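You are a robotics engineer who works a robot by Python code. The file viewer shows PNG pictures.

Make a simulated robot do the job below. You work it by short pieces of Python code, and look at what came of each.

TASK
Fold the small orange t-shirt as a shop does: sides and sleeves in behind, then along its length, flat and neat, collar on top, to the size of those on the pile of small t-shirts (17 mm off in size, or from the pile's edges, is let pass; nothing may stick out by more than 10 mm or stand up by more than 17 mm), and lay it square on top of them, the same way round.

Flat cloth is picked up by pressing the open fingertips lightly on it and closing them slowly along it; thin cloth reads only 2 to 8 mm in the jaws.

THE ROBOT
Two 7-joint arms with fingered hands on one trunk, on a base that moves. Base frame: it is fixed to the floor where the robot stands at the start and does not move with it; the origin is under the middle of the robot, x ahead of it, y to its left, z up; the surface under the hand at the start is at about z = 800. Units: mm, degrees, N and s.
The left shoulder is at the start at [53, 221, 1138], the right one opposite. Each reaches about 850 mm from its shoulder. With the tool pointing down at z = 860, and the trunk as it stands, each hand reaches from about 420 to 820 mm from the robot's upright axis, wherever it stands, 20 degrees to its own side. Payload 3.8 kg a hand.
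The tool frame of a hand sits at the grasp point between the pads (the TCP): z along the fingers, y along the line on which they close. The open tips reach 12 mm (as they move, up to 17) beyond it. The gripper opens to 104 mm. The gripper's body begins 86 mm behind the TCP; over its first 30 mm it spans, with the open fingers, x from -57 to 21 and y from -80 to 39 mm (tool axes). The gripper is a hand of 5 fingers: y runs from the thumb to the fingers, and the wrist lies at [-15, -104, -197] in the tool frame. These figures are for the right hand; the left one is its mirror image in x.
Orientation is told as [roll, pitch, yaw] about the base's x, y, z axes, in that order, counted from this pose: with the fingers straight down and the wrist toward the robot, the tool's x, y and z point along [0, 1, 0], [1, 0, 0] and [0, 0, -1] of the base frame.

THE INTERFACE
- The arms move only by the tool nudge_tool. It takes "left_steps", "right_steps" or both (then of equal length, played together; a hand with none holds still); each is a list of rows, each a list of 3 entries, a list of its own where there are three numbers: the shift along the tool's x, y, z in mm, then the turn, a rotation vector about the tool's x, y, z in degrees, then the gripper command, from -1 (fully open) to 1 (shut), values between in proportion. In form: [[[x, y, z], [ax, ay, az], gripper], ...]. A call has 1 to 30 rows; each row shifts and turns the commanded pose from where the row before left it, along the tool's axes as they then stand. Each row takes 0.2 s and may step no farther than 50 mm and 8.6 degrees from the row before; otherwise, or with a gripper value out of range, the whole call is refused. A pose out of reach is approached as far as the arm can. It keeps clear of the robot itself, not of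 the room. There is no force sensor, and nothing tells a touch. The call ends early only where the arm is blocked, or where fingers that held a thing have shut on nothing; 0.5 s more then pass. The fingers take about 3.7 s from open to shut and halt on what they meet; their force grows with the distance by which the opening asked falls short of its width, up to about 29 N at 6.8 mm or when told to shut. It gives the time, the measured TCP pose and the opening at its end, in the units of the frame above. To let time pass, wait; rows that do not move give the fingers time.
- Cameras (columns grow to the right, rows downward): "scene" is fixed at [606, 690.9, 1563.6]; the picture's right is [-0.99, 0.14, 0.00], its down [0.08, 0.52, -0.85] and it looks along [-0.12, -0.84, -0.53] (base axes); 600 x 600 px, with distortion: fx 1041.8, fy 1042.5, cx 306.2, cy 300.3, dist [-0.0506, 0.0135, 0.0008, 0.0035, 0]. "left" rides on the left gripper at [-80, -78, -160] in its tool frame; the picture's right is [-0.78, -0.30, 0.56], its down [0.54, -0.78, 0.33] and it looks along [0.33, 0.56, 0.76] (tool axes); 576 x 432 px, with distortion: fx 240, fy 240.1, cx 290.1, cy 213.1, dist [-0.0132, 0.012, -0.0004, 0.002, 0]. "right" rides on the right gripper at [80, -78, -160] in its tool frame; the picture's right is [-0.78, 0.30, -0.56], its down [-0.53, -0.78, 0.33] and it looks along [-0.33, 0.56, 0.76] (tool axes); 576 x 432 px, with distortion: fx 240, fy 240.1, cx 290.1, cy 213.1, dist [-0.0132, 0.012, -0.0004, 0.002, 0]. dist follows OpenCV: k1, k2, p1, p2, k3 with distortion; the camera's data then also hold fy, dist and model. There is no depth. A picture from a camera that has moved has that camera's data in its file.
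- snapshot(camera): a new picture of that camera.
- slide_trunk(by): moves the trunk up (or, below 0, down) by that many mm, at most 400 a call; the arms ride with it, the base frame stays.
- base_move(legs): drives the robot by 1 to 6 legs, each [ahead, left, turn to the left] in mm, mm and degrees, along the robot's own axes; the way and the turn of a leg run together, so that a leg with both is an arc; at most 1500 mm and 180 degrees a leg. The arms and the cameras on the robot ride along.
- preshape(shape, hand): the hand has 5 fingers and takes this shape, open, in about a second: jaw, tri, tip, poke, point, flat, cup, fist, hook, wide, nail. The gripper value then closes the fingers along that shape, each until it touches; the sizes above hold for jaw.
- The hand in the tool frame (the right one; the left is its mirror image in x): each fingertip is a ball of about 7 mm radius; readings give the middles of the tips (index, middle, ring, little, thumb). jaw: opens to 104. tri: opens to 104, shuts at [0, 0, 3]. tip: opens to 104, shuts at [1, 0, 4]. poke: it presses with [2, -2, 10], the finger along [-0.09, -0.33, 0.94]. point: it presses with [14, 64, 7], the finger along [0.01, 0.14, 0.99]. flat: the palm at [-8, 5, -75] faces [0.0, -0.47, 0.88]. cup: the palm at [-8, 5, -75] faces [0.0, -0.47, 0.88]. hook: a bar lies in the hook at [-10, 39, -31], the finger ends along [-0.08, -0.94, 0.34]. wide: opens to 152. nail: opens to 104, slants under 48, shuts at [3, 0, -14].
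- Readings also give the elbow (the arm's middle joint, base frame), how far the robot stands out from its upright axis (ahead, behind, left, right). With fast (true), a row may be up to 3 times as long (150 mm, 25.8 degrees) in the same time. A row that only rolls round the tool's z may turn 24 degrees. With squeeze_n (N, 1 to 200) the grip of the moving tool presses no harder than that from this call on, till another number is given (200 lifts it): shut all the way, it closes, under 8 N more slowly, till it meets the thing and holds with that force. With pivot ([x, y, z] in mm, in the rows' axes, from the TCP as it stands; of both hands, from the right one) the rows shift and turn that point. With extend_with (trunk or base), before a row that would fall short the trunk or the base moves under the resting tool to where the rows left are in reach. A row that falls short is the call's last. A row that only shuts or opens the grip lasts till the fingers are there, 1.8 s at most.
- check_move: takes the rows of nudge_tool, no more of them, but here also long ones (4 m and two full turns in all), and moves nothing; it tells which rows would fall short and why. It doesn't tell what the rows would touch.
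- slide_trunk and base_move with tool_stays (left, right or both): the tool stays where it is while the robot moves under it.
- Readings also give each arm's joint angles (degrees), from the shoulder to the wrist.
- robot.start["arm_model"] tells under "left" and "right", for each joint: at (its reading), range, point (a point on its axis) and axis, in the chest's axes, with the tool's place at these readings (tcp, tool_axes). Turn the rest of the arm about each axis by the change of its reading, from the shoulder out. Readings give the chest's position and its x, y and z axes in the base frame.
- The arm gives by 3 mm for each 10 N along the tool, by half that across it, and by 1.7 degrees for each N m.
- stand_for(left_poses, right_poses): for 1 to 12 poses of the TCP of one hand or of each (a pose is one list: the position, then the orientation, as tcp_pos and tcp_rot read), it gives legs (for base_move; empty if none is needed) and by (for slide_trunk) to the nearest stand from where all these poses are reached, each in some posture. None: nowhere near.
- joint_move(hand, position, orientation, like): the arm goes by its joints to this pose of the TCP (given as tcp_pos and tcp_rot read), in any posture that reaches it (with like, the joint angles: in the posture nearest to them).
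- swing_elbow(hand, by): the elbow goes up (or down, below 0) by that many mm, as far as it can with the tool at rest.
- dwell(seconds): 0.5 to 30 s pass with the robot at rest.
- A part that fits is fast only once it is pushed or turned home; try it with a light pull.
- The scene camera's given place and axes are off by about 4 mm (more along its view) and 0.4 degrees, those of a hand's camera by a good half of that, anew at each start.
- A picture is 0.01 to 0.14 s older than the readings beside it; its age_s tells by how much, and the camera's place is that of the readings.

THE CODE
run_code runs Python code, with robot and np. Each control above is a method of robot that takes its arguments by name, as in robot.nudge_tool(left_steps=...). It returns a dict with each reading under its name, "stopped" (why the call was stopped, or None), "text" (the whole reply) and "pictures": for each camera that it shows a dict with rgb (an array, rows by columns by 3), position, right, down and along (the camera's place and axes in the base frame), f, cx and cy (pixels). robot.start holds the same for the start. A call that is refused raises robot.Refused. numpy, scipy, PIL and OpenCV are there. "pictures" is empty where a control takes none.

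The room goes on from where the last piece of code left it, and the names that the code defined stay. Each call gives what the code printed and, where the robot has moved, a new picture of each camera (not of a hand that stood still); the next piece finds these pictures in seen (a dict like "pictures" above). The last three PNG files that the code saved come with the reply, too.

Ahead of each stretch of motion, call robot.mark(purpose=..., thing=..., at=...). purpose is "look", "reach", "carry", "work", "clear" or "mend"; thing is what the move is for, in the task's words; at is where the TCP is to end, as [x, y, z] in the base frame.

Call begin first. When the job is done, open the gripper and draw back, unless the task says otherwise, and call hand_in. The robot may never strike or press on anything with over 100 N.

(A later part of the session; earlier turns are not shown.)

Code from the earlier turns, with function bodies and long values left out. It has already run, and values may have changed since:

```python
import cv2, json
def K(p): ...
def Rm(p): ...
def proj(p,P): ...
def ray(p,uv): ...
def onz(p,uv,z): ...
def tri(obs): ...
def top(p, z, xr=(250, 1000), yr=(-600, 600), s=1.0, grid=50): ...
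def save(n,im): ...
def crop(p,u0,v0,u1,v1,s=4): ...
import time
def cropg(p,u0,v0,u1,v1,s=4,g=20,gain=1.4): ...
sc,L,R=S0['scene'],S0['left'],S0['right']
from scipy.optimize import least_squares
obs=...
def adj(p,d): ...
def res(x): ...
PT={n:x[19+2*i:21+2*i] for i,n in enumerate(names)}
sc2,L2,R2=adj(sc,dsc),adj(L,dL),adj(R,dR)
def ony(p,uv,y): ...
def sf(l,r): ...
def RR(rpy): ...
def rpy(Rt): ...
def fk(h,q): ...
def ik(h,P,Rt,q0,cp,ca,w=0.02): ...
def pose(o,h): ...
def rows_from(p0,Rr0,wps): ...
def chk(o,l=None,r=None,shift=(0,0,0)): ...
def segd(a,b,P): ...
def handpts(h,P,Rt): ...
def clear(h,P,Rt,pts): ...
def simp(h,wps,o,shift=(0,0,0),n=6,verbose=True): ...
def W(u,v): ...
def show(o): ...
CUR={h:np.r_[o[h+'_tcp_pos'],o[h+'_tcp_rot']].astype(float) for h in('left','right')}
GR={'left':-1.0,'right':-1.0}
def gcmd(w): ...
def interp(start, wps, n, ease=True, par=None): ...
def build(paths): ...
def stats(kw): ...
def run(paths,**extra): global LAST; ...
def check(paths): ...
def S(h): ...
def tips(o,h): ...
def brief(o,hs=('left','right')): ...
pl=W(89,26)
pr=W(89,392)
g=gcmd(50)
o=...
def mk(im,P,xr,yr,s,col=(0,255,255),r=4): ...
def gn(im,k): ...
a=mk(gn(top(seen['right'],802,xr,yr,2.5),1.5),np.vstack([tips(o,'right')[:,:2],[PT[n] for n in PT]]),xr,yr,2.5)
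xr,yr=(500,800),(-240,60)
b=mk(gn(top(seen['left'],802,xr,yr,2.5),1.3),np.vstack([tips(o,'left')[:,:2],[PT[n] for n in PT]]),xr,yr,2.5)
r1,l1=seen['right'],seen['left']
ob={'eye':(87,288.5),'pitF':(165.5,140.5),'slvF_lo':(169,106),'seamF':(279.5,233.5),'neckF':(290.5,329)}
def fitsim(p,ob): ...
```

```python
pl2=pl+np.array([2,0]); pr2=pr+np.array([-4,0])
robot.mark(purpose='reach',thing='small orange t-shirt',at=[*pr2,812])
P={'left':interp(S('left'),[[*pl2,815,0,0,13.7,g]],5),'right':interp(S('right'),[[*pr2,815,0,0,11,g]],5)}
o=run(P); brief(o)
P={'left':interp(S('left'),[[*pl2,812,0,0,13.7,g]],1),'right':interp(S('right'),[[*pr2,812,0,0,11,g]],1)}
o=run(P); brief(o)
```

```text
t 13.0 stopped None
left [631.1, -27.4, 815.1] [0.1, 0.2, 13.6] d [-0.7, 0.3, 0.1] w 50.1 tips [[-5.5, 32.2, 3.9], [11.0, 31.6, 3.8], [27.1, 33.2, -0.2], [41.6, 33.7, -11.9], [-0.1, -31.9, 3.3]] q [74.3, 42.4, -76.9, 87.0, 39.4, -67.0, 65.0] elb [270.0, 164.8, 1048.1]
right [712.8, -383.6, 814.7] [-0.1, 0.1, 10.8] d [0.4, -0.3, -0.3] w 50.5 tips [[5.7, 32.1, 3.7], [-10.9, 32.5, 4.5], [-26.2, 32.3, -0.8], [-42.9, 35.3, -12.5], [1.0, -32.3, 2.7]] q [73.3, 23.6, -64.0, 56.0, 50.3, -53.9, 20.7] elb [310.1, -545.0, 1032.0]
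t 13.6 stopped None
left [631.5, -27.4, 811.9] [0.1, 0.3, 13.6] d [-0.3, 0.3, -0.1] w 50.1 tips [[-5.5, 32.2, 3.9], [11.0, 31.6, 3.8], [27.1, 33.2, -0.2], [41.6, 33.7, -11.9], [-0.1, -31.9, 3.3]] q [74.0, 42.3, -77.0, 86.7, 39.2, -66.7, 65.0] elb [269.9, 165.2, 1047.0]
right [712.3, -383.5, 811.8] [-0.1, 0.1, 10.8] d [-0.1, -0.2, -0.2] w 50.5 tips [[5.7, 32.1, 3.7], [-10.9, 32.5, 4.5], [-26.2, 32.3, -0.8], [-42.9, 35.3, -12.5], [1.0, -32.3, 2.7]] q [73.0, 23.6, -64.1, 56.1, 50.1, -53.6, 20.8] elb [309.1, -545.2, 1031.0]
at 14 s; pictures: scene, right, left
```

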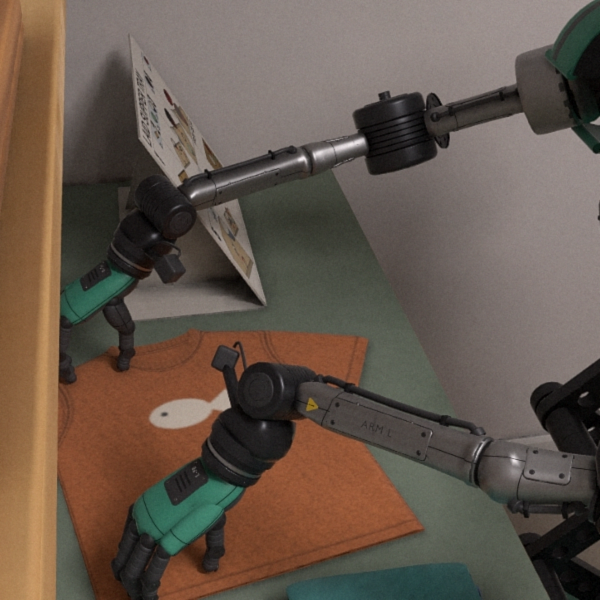

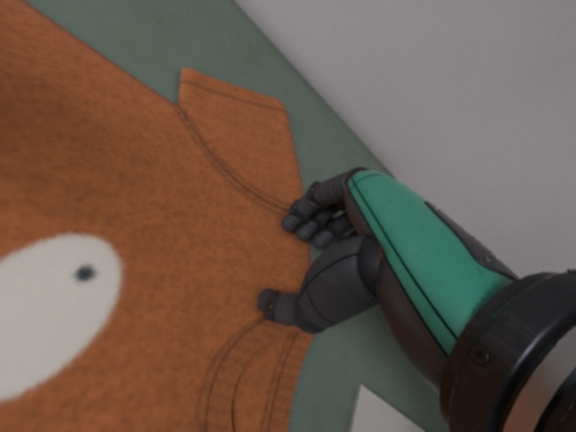

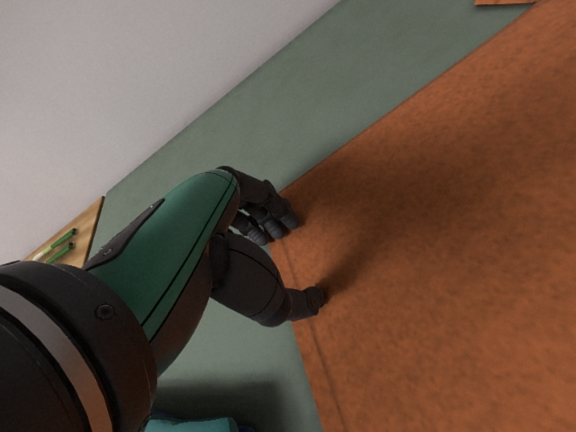

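```python
def zmatch(p1,p2,xr,yr,zs,s=2):
    out=[]
    for z in zs:
        a=cv2.cvtColor(top(p1,z,xr,yr,s,0),cv2.COLOR_RGB2GRAY).astype(np.float32); b=cv2.cvtColor(top(p2,z,xr,yr,s,0),cv2.COLOR_RGB2GRAY).astype(np.float32)
        hp=lambda i:cv2.GaussianBlur(i,(0,0),1.5)-cv2.GaussianBlur(i,(0,0),8)
        a,b=hp(a),hp(b); m=cv2.matchTemplate(a,b[10:-10,10:-10],cv2.TM_CCOEFF_NORMED); _,v,_,l=cv2.minMaxLoc(m)
        out.append((z,round(v,3),(l[0]-10,l[1]-10)))
    return out
print(zmatch(r1,seen['right'],(610,780),(-350,-230),range(788,816,3)))
print(zmatch(l1,seen['left'],(540,720),(-200,-60),range(788,816,3)))
save('b.png',cropg(seen['right'],220,180,370,340,6,gain=1.8))
save('c.png',cropg(seen['left'],220,180,370,340,6,gain=1.8))
save('a.png',cropg(seen['scene'],50,320,260,600,4,gain=1.6))
```

```text
[(788, 0.715, (2, 2)), (791, 0.716, (2, 2)), (794, 0.712, (1, 2)), (797, 0.714, (1, 1)), (800, 0.707, (1, 1)), (803, 0.701, (1, 0)), (806, 0.688, (0, 0)), (809, 0.677, (0, -1)), (812, 0.659, (0, -1)), (815, 0.638, (0, -2))]
[(788, 0.074, (-1, 0)), (791, 0.076, (-1, 0)), (794, 0.076, (-1, 0)), (797, 0.073, (-1, 0)), (800, 0.069, (-1, -1)), (803, 0.064, (-1, -1)), (806, 0.055, (-1, -2)), (809, 0.047, (-2, -2)), (812, 0.037, (-2, -3)), (815, 0.029, (-2, -3))]
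at 14 s; pictures: b.png, c.png, a.png
```

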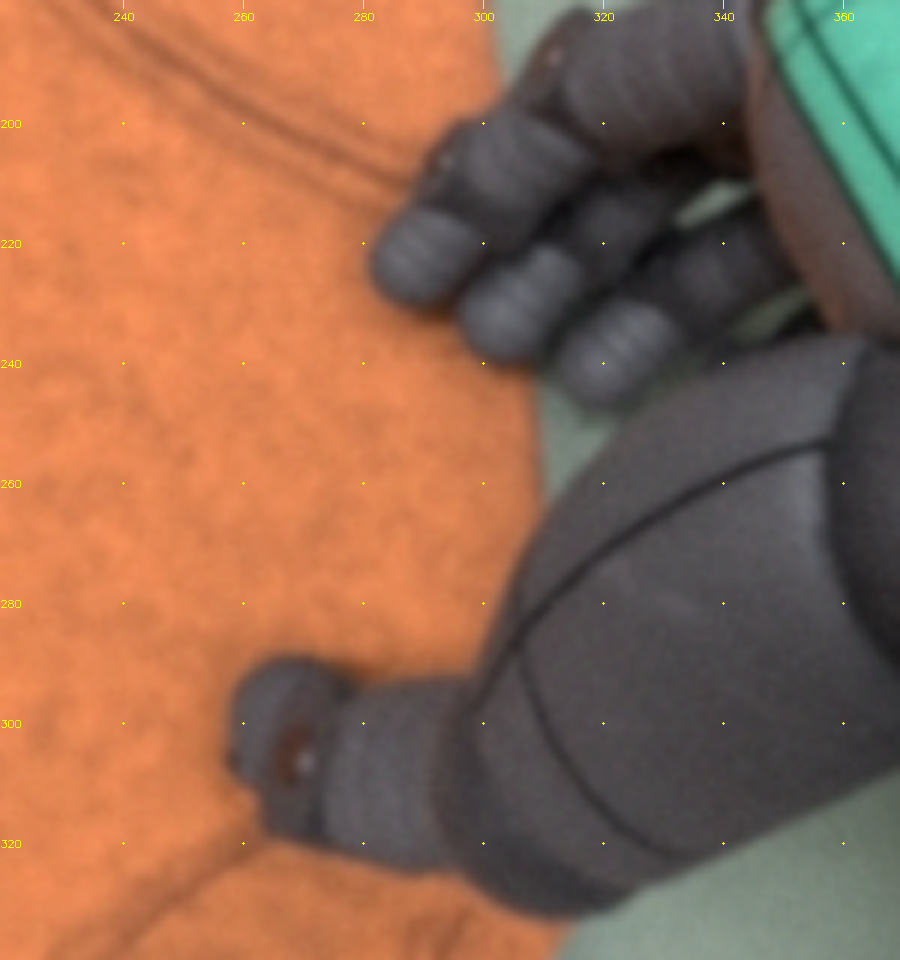

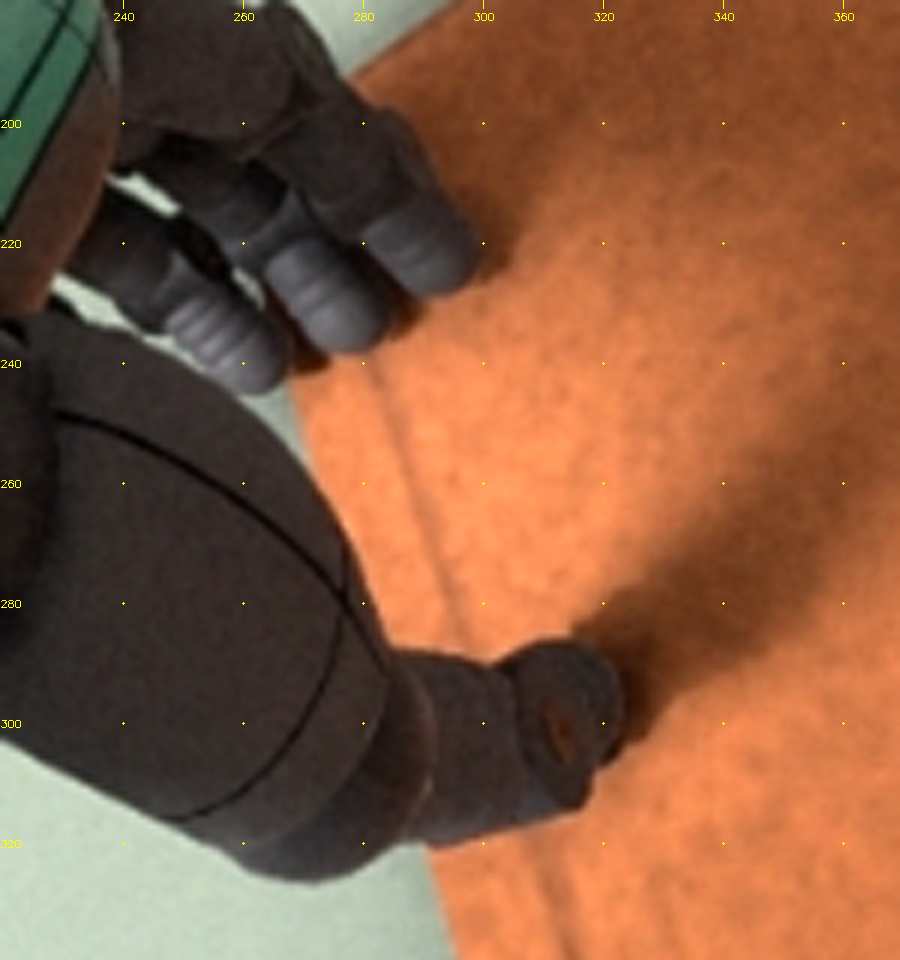

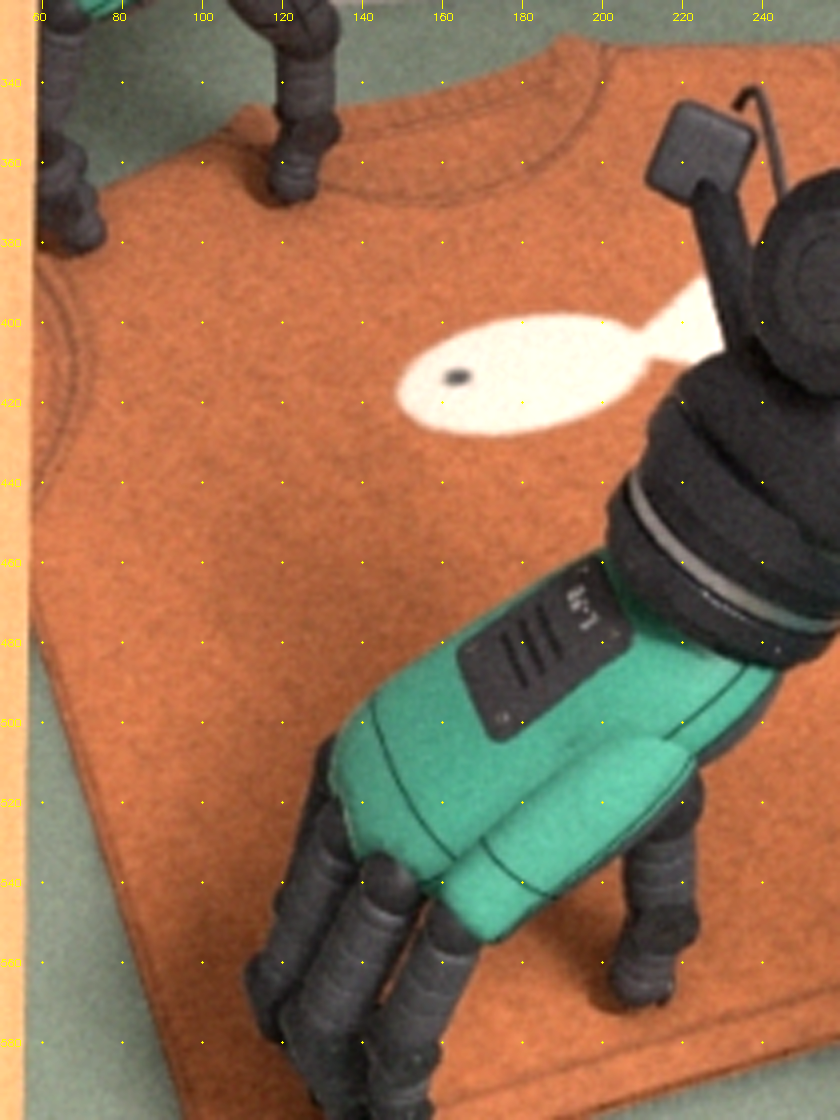

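```python
def step(dl=None,dr=None,n=1,gl=None,gr=None,**ex):
    P={}
    for h,d,gg in(('left',dl,gl),('right',dr,gr)):
        if d is not None:
            d=np.r_[d,np.zeros(6-len(d))]
            P[h]=interp(S(h),[list(CUR[h]+d)+[GR[h] if gg is None else gg]],n,ease=False)
    return run(P,**ex)
prev=dict(seen)
o=step([0,0,-3],[0,0,-3]); brief(o)
def flow(p1,p2,box):
    u0,v0,u1,v1=box
    a=cv2.cvtColor(p1['rgb'],cv2.COLOR_RGB2GRAY).astype(np.float32);b=cv2.cvtColor(p2['rgb'],cv2.COLOR_RGB2GRAY).astype(np.float32)
    w=cv2.createHanningWindow((u1-u0,v1-v0),cv2.CV_32F)
    return np.round(cv2.phaseCorrelate(a[v0:v1,u0:u1].copy(),b[v0:v1,u0:u1].copy(),w)[0],2)
print(o['pictures'].keys())
```

```text
t 14.2 stopped None
left [631.1, -27.3, 810.0] [0.1, 0.2, 13.5] d [-0.7, 0.4, 1.0] w 50.1 tips [[-5.5, 32.2, 3.9], [11.0, 31.6, 3.8], [27.1, 33.2, -0.2], [41.6, 33.7, -11.9], [-0.1, -31.9, 3.3]] q [73.7, 42.2, -77.0, 86.6, 38.9, -66.4, 65.2] elb [269.0, 165.0, 1045.9]
right [712.4, -383.3, 809.6] [-0.1, 0.1, 10.8] d [0.0, -0.0, 0.6] w 50.5 tips [[5.7, 32.1, 3.7], [-10.9, 32.5, 4.5], [-26.2, 32.3, -0.8], [-42.9, 35.3, -12.5], [1.0, -32.3, 2.7]] q [72.9, 23.3, -64.1, 55.5, 50.1, -53.2, 20.6] elb [310.0, -543.9, 1029.8]
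dict_keys([])
at 14 s; pictures: scene
```

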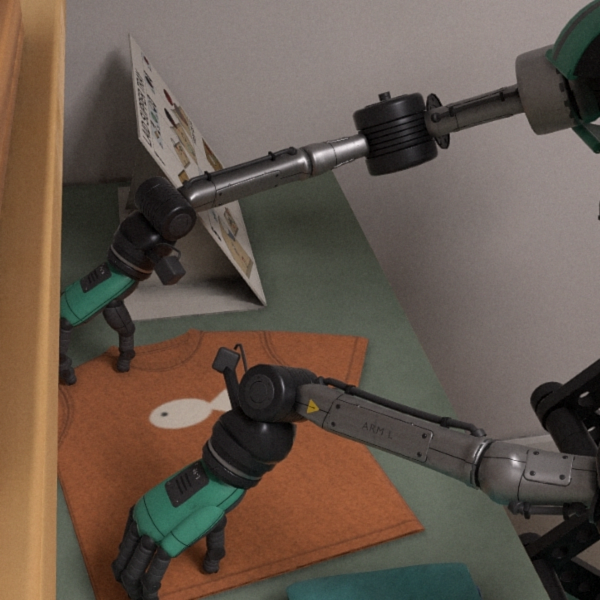

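```python
robot.mark(purpose='work',thing='small orange t-shirt',at=[*pr2,808])
P={'left':interp(S('left'),[[*pl2,808,0,-0.5,13.7,gcmd(44)],[*pl2,808,0,-0.5,13.7,gcmd(22)]],7,ease=False,par=[0,1.5,7]),
   'right':interp(S('right'),[[*pr2,807.8,0,-1,11,gcmd(44)],[*pr2,807.8,0,-1,11,gcmd(22)]],7,ease=False,par=[0,1.5,7])}
o=run(P); brief(o)
def snap(*cs):
    out={}
    for c in cs: out[c]=robot.snapshot(camera=c)['pictures'][c]
    return out
def tipview(n='a.png',k=1.6,box=(180,140,420,380),s=3):
    Q=snap('left','right'); save(n,np.hstack([gn(crop(Q['left'],576-box[2],box[1],576-box[0],box[3],s),k*0.9),gn(crop(Q['right'],*box,s),k)])); return Q
Q=tipview()
```

```text
t 15.5 stopped stopped in row 4 (left hand): the held thing left the tool; the commanded pose is now the measured one
left [631.5, -27.5, 809.5] [-0.2, -0.4, 13.5] d [-0.3, 0.2, 1.5] w 30.2 tips [[-5.7, 22.7, 4.1], [10.5, 23.2, 3.6], [27.1, 23.9, 0.5], [42.0, 25.4, -11.4], [-0.6, -21.3, 2.0]] q [73.5, 42.4, -77.0, 86.9, 38.2, -66.0, 65.7] elb [267.9, 165.0, 1045.1]
right [712.0, -382.8, 809.1] [0.2, -0.9, 10.8] d [-0.4, 0.5, 1.3] w 30.6 tips [[6.6, 22.3, 4.4], [-11.6, 23.6, 3.5], [-27.2, 25.8, 0.2], [-42.6, 26.7, -12.1], [-0.2, -21.5, 1.7]] q [72.3, 24.0, -64.0, 56.8, 49.5, -52.4, 21.4] elb [307.0, -546.9, 1027.9]
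at 16 s; pictures: scene, right, left, a.png
```

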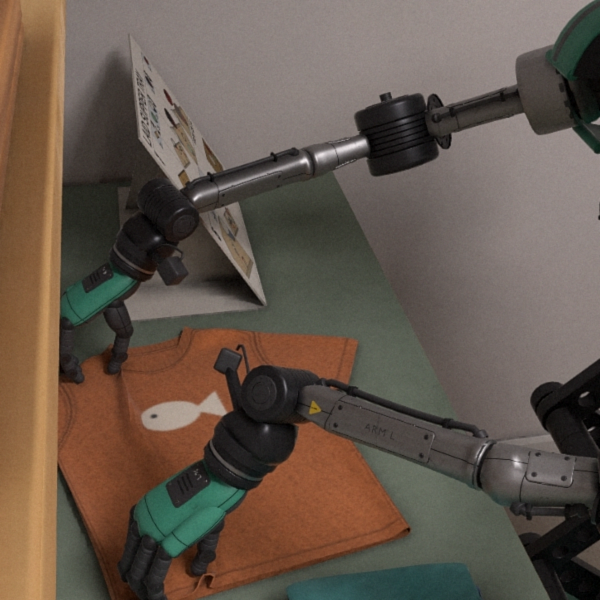

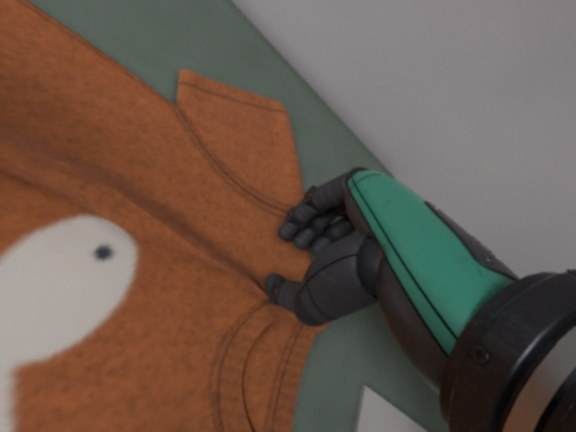

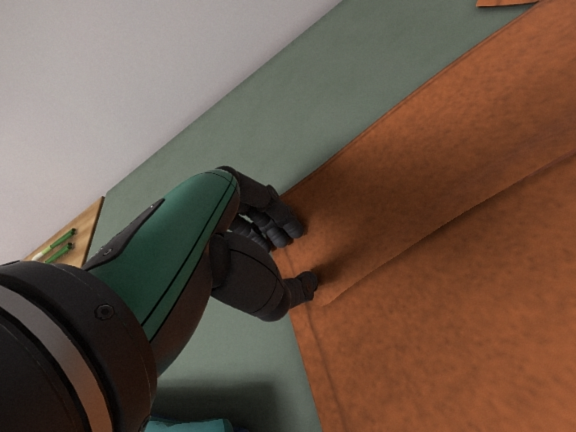

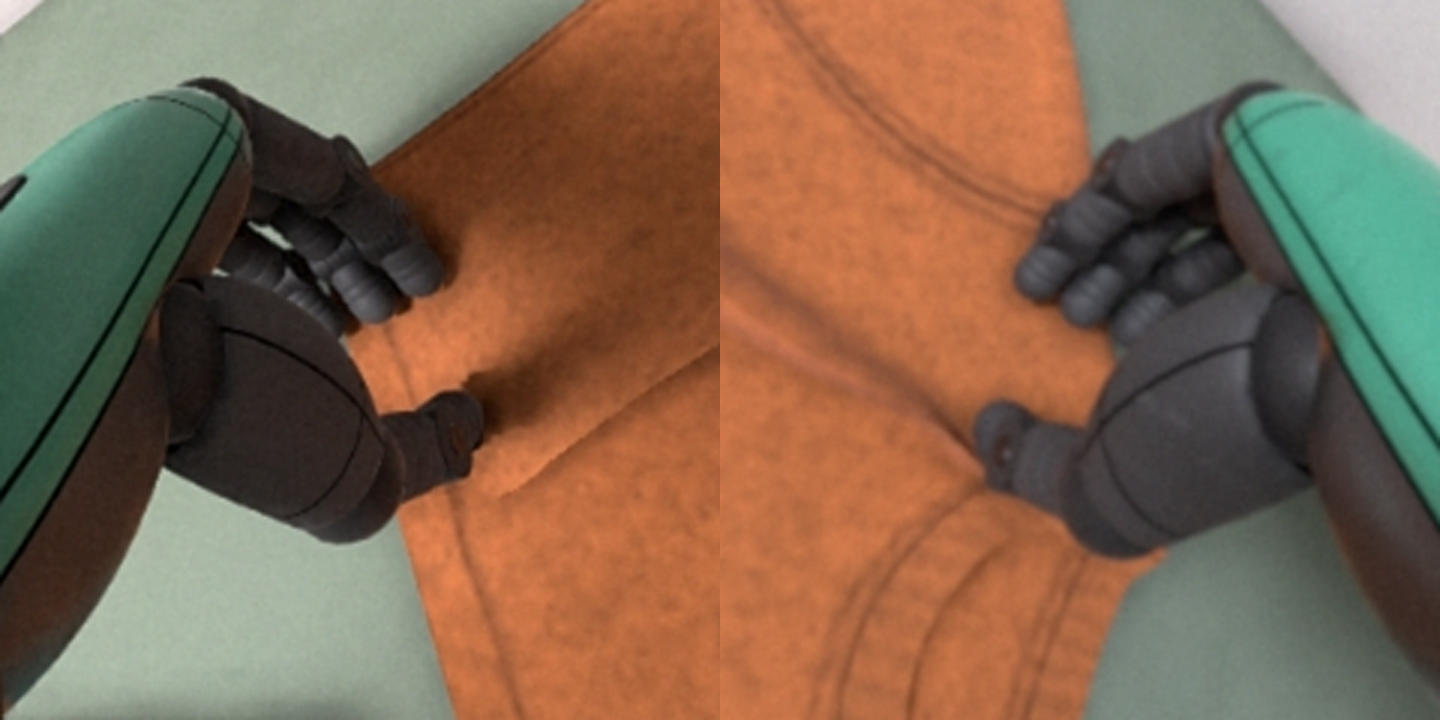

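```python
xr,yr=(600,900),(-500,-200)
a=mk(gn(top(Q['right'],803,xr,yr,2.5),1.5),np.vstack([tips(o,'right')[:,:2],[PT[n]+[-4,0] for n in PT]]),xr,yr,2.5)
xr,yr=(500,800),(-240,60)
b=mk(gn(top(Q['left'],803,xr,yr,2.5),1.3),np.vstack([tips(o,'left')[:,:2],[PT[n] for n in PT]]),xr,yr,2.5)
save('a.png',np.hstack([b,a]))
save('b.png',cropg(seen['scene'],110,500,270,600,8,gain=1.6))
save('c.png',cropg(seen['scene'],50,310,250,450,6,gain=1.6))
```

```text
at 16 s; pictures: a.png, b.png, c.png
```

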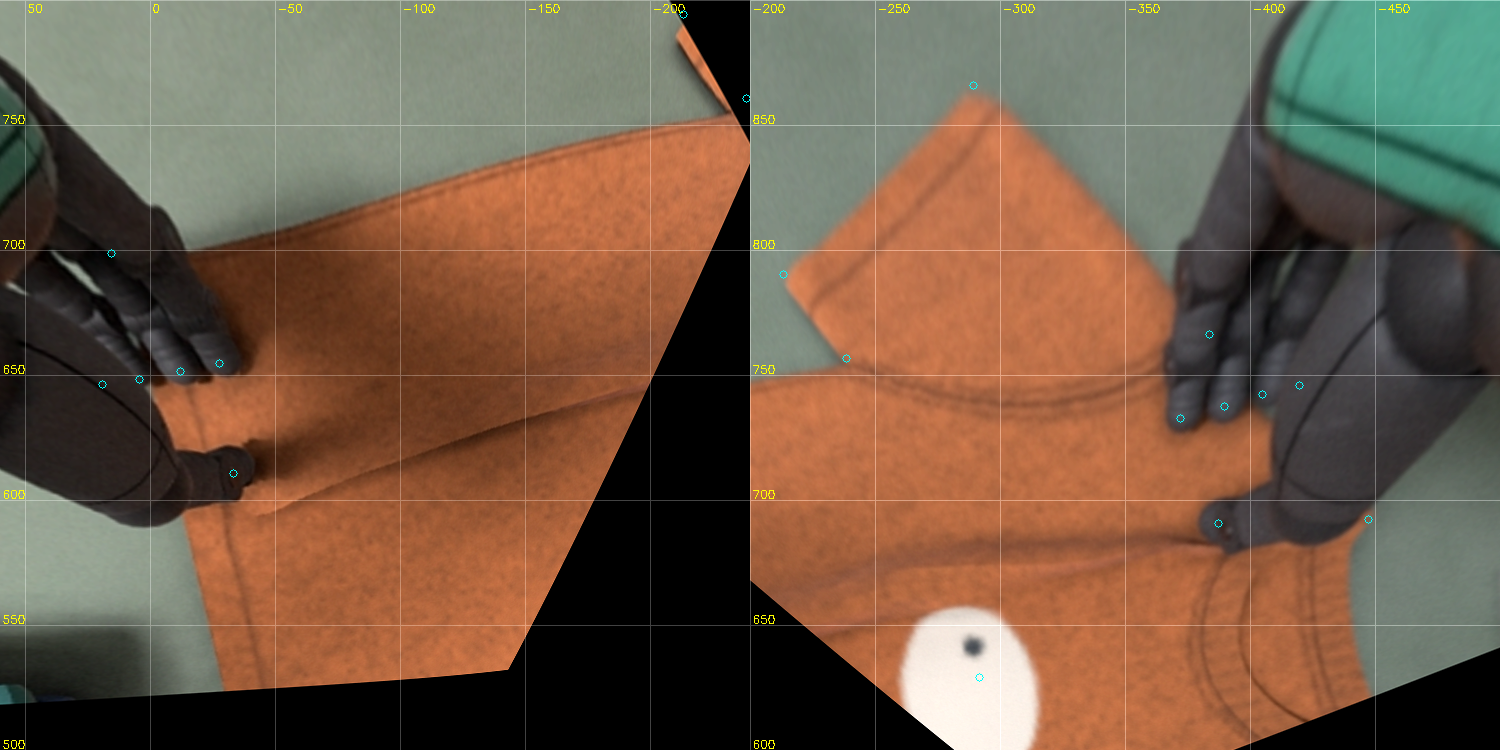

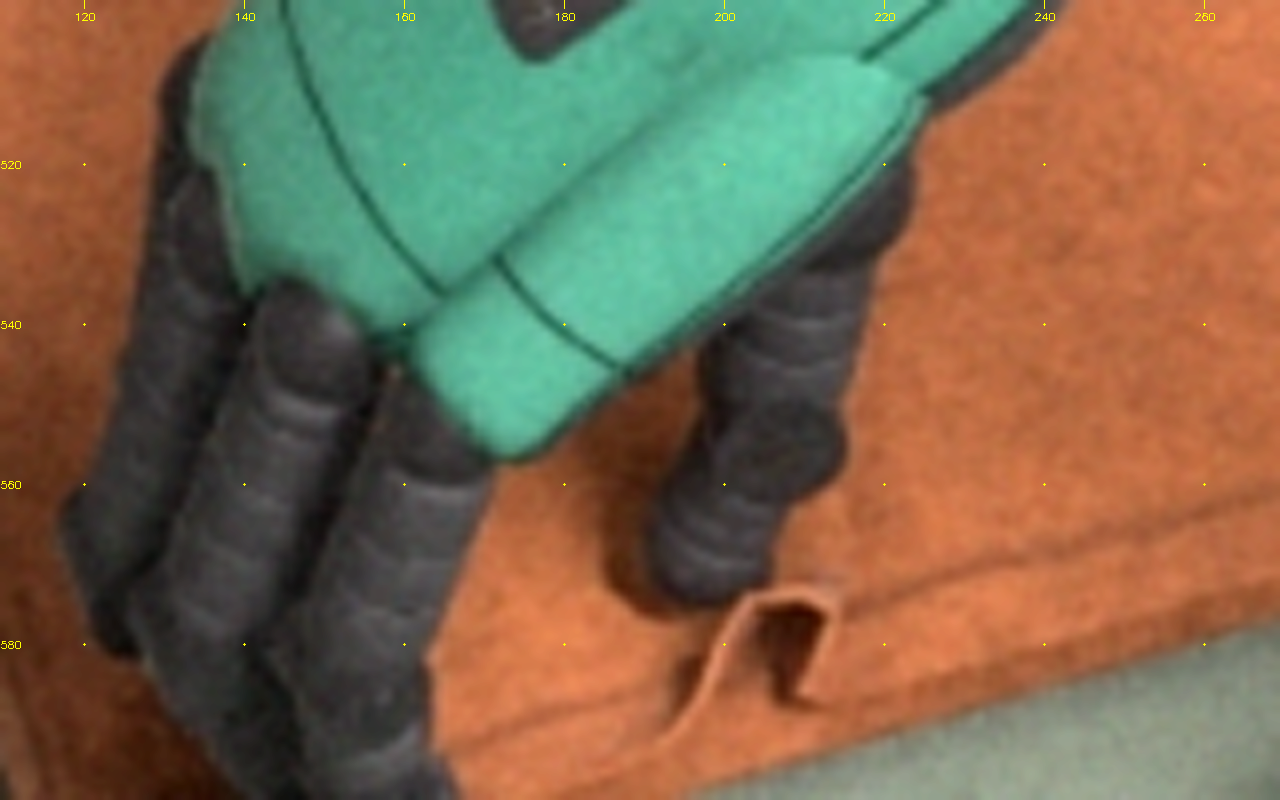

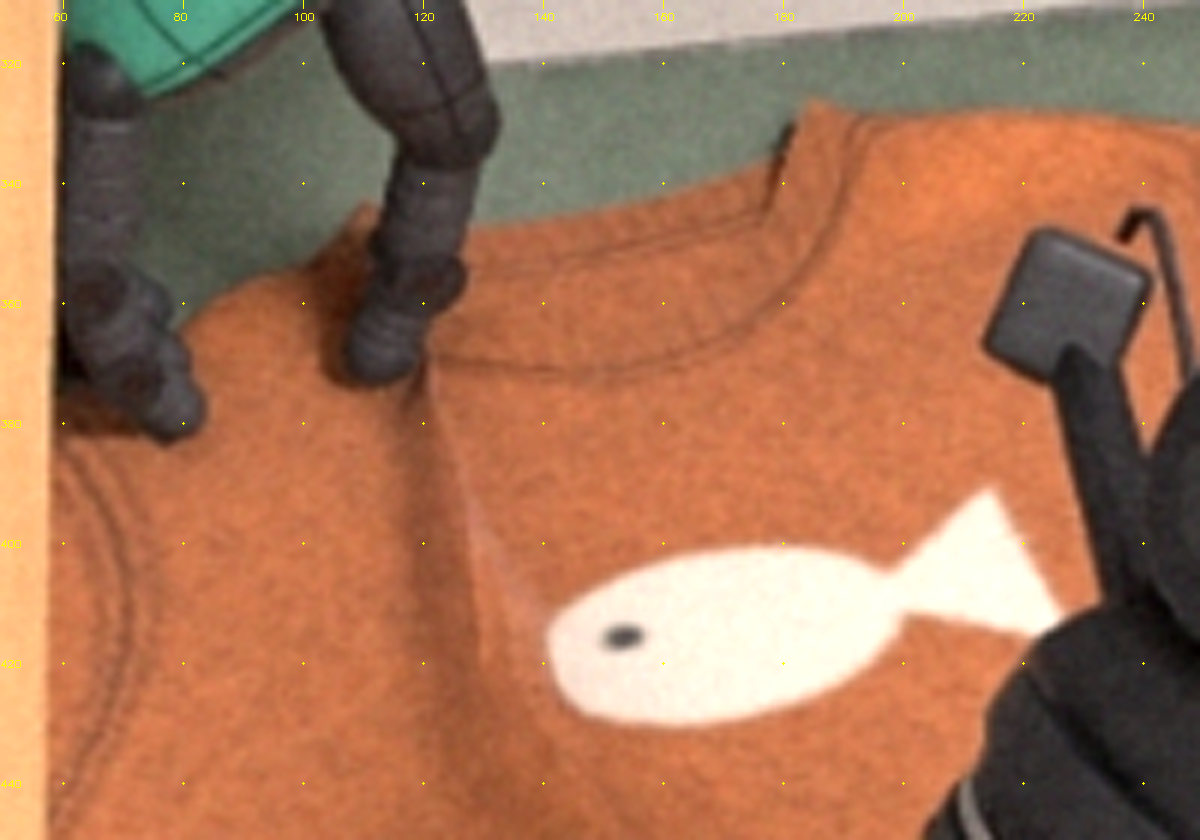

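```python
def enh(im,lo=2,hi=99.5,gam=0.8):
    g_=im[...,0].astype(float); a,b=np.percentile(g_,[lo,hi])
    return (np.clip((im.astype(float)-0)/(b),0,1)**gam*255).astype(np.uint8)
def avg(cam,n=6):
    ps=[robot.snapshot(camera=cam)['pictures'][cam] for i in range(n)]
    p=dict(ps[-1]); p['rgb']=np.mean([q['rgb'] for q in ps],0).astype(np.uint8); return p
t0=time.time(); sA=avg('scene',4); print(time.time()-t0)
save('a.png',enh(crop(sA,40,300,440,600,3.5)))
save('b.png',enh(crop(Q['left'],230,150,430,400,5)))
save('c.png',enh(crop(Q['right'],170,170,370,432,5)))
print(np.round(onz(sc2,[(194,590),(210,587),(411,530),(358,339),(349,385)],803)), PT['hemN'],PT['slvN_up'],PT['slvN_lo'])
```

```text
4.676598072052002
[[ 613.  -13.  803.]
 [ 598.  -15.  803.]
 [ 390.  -62.  803.]
 [ 378. -411.  803.]
 [ 407. -315.  803.]] [375.42826565 -62.66024354] [ 363.84779858 -413.89928885] [ 397.60301395 -311.21461908]
at 16 s; pictures: a.png, b.png, c.png
```

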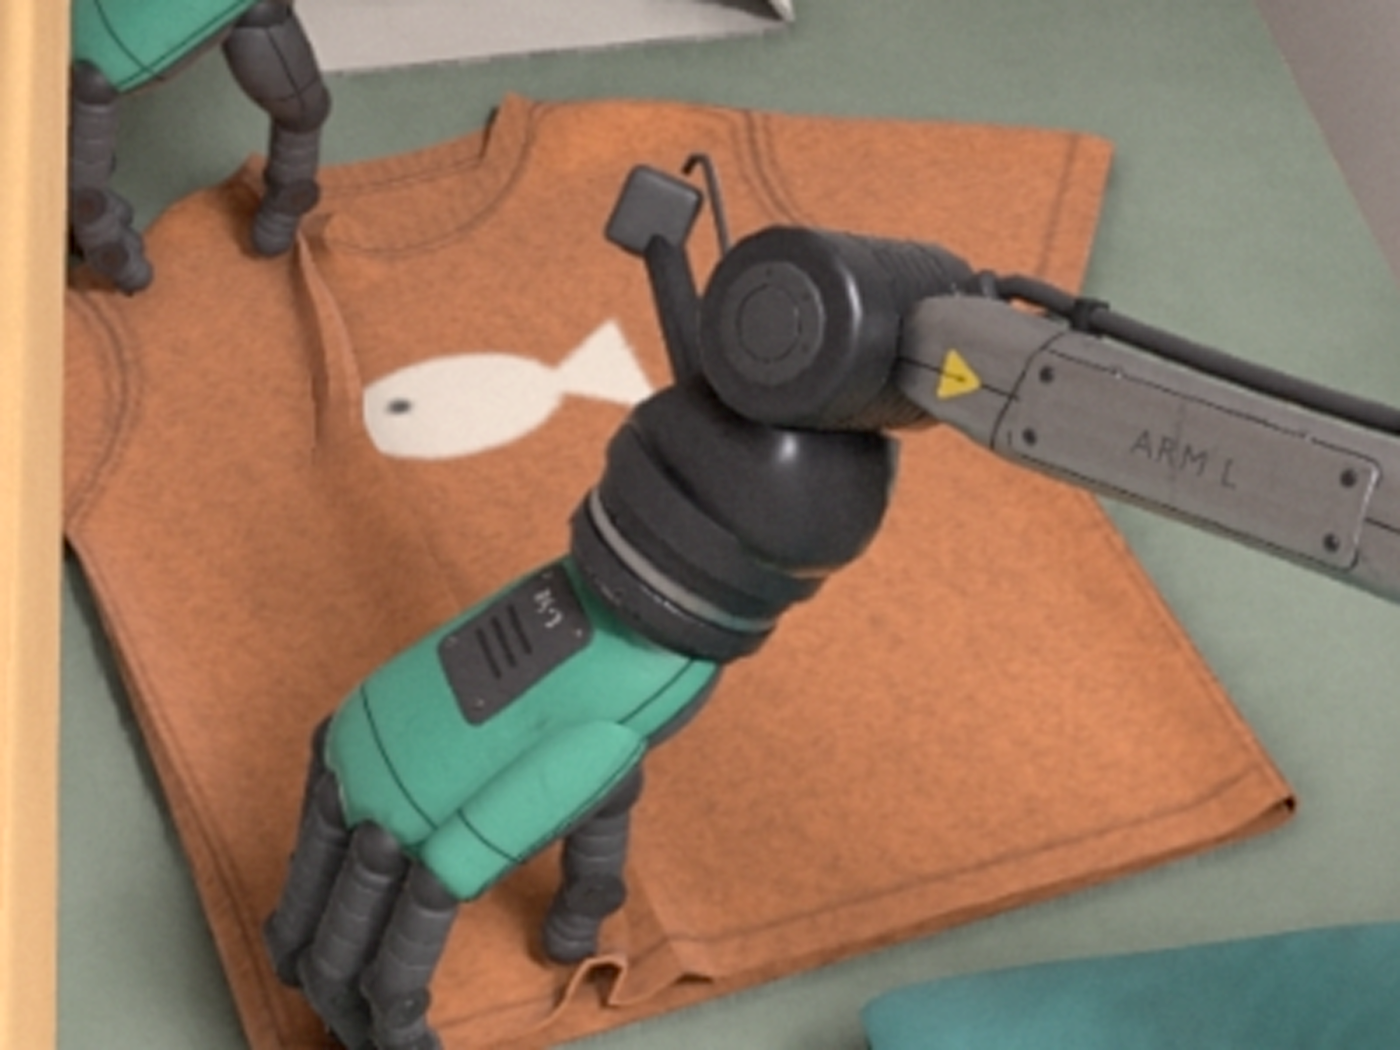

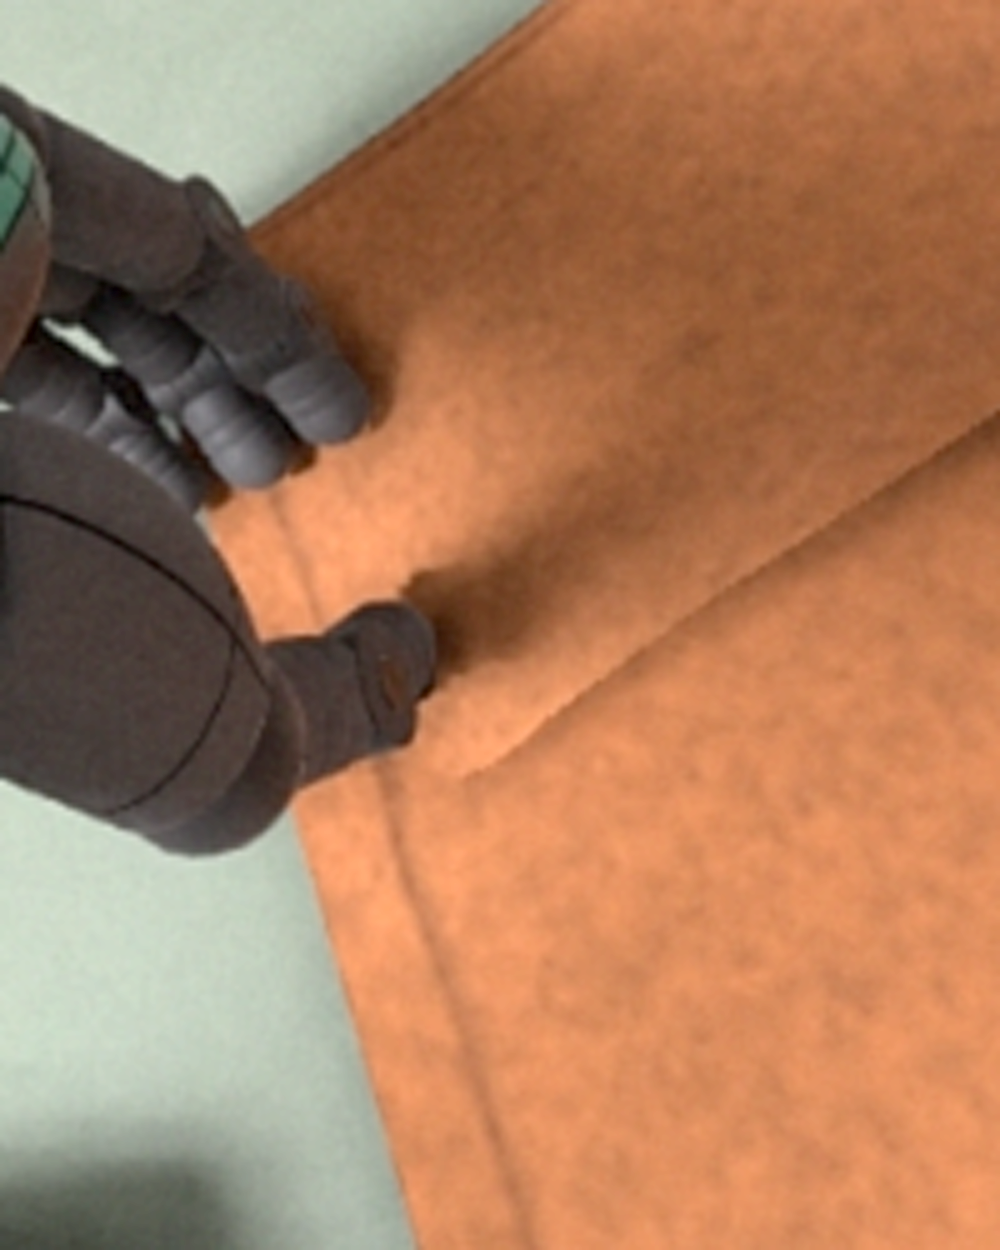

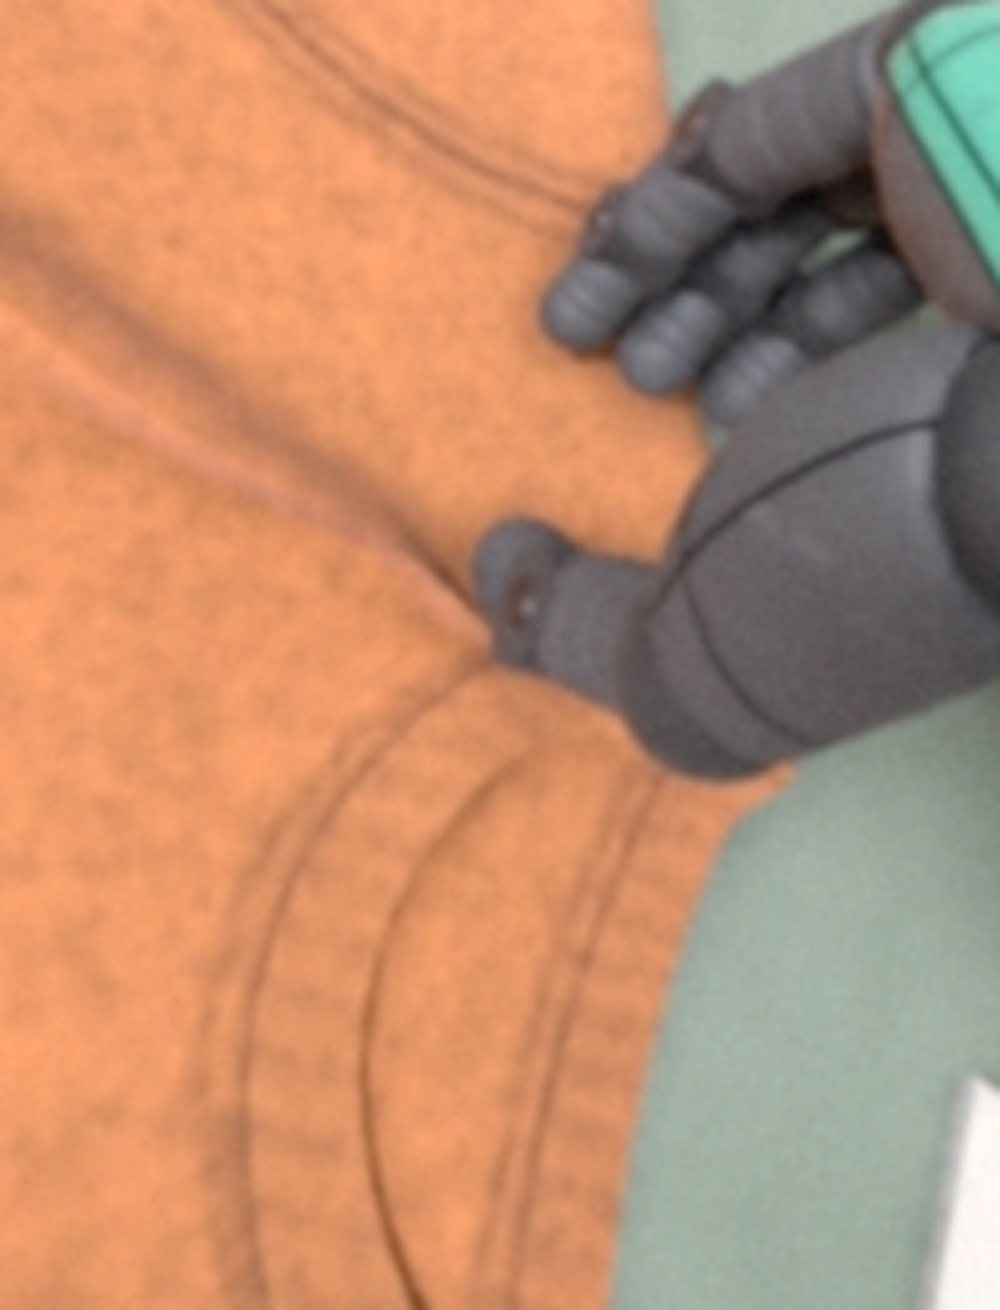

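```python
oo=robot.snapshot(camera='scene'); print(oo['text'][:600])
s2=oo['pictures']['scene']
save('a.png',np.vstack([enh(crop(p,110,520,440,600,4)) for p in (seen['scene'],sA,s2)]))
Q=tipview('b.png')
```

```text
taken
at 16 s; pictures: a.png, b.png
```

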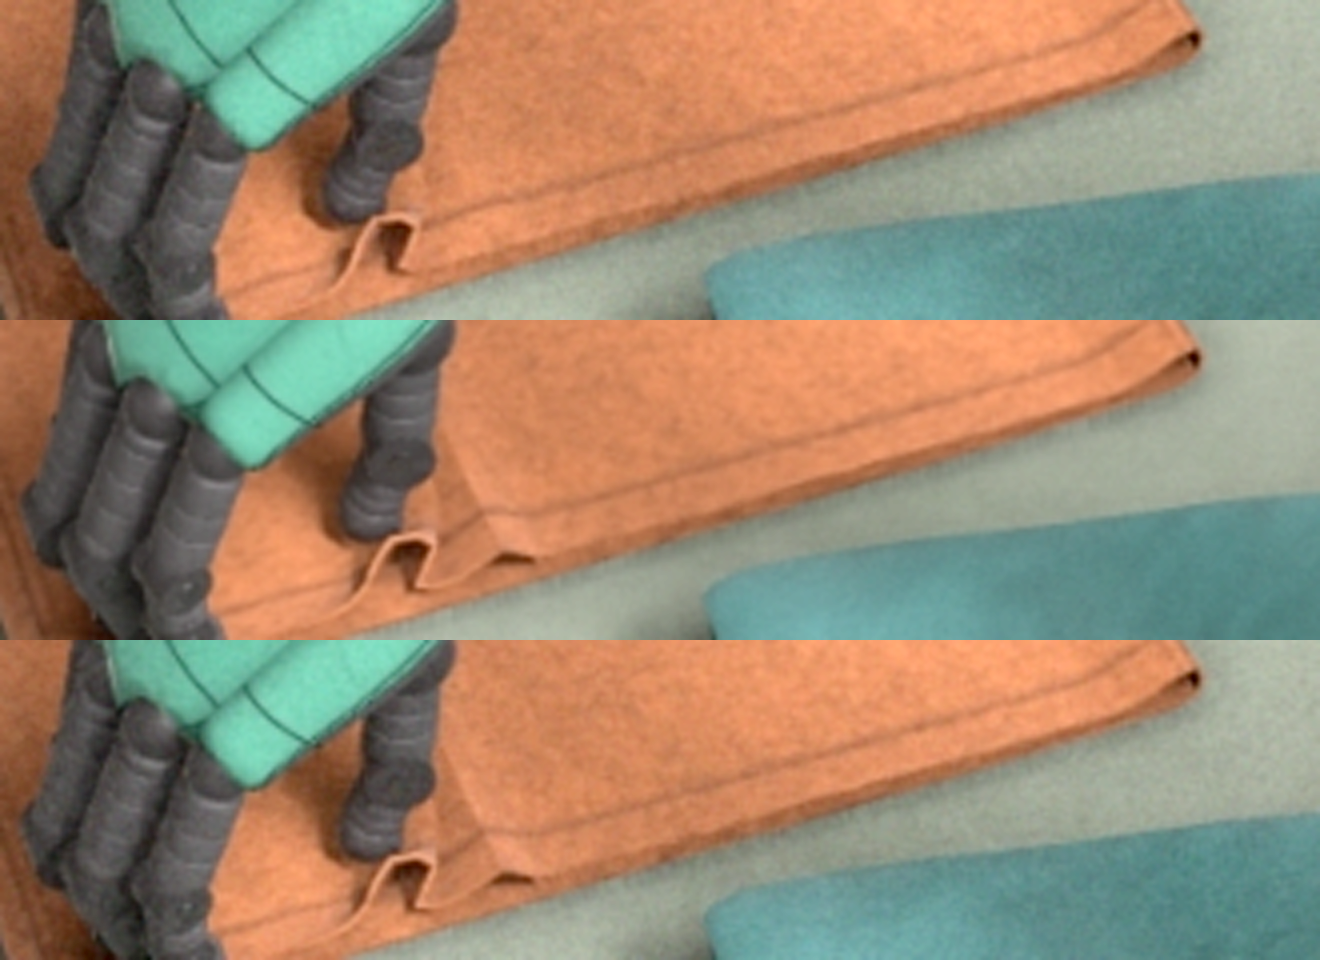

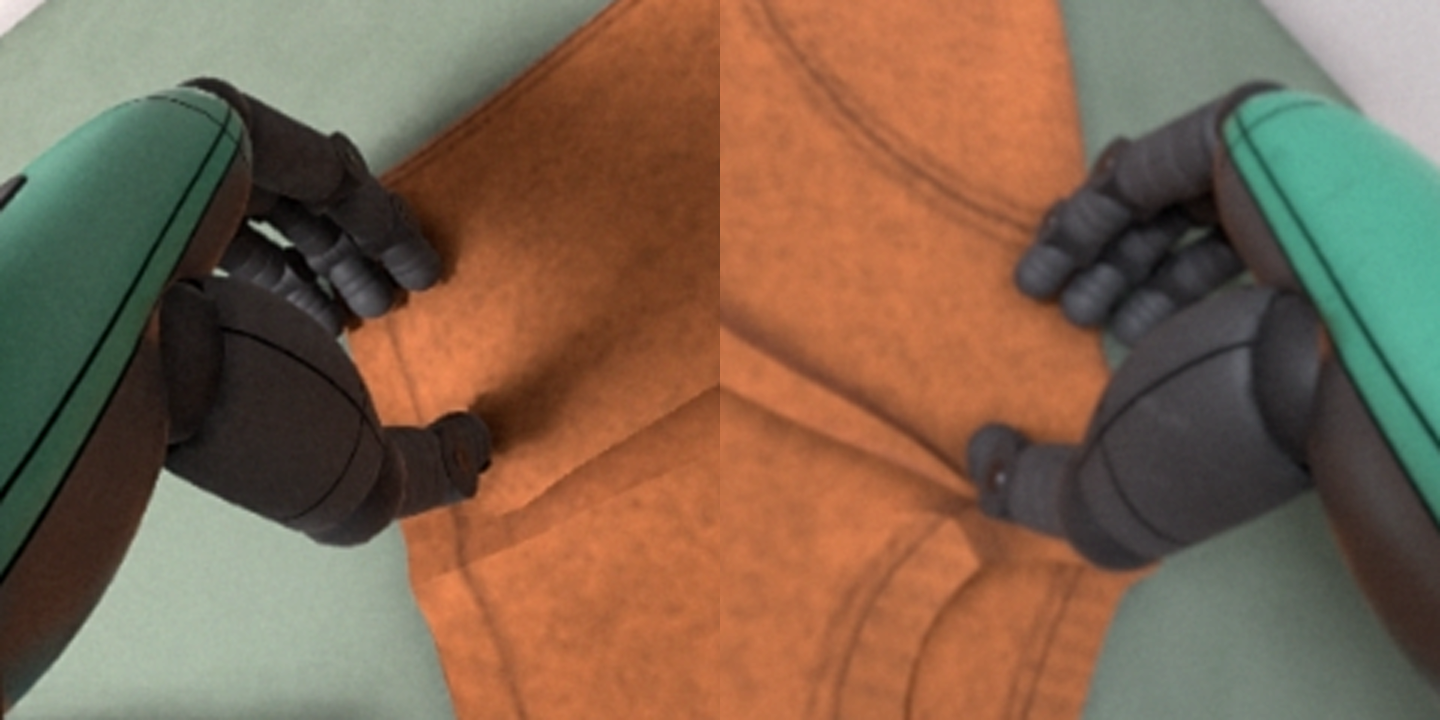

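```python
def sync(o,hs=('left','right')):
    for h in hs: CUR[h]=np.r_[o[h+'_tcp_pos'],o[h+'_tcp_rot']].astype(float)
sync(o); GR['left']=GR['right']=gcmd(35)
robot.mark(purpose='work',thing='small orange t-shirt',at=[*pr2,807])
o=step([0,0,-2.5,0,-1.0,0],[0,0,-2.3,0,-1.0,0],n=1); brief(o)
Q=tipview('b.png')
```

```text
t 16.9 stopped None
left [631.6, -27.5, 810.3] [-0.2, -1.4, 13.6] d [0.1, 0.0, 3.3] w 35.5 tips [[-6.0, 25.4, 4.1], [10.9, 24.8, 3.8], [26.7, 24.7, -0.2], [41.9, 26.6, -11.9], [-0.4, -26.4, 2.6]] q [73.2, 42.6, -77.1, 87.4, 37.0, -65.8, 66.6] elb [267.0, 166.0, 1044.8]
right [712.8, -382.6, 810.3] [0.4, -1.9, 10.8] d [0.8, 0.2, 3.5] w 34.5 tips [[5.4, 24.0, 4.3], [-11.6, 23.6, 3.5], [-27.2, 25.8, 0.2], [-42.6, 26.7, -12.1], [0.3, -26.1, 3.3]] q [71.9, 24.4, -63.8, 57.5, 48.9, -51.5, 22.0] elb [305.8, -549.2, 1026.3]
at 17 s; pictures: scene, right, left, b.png
```

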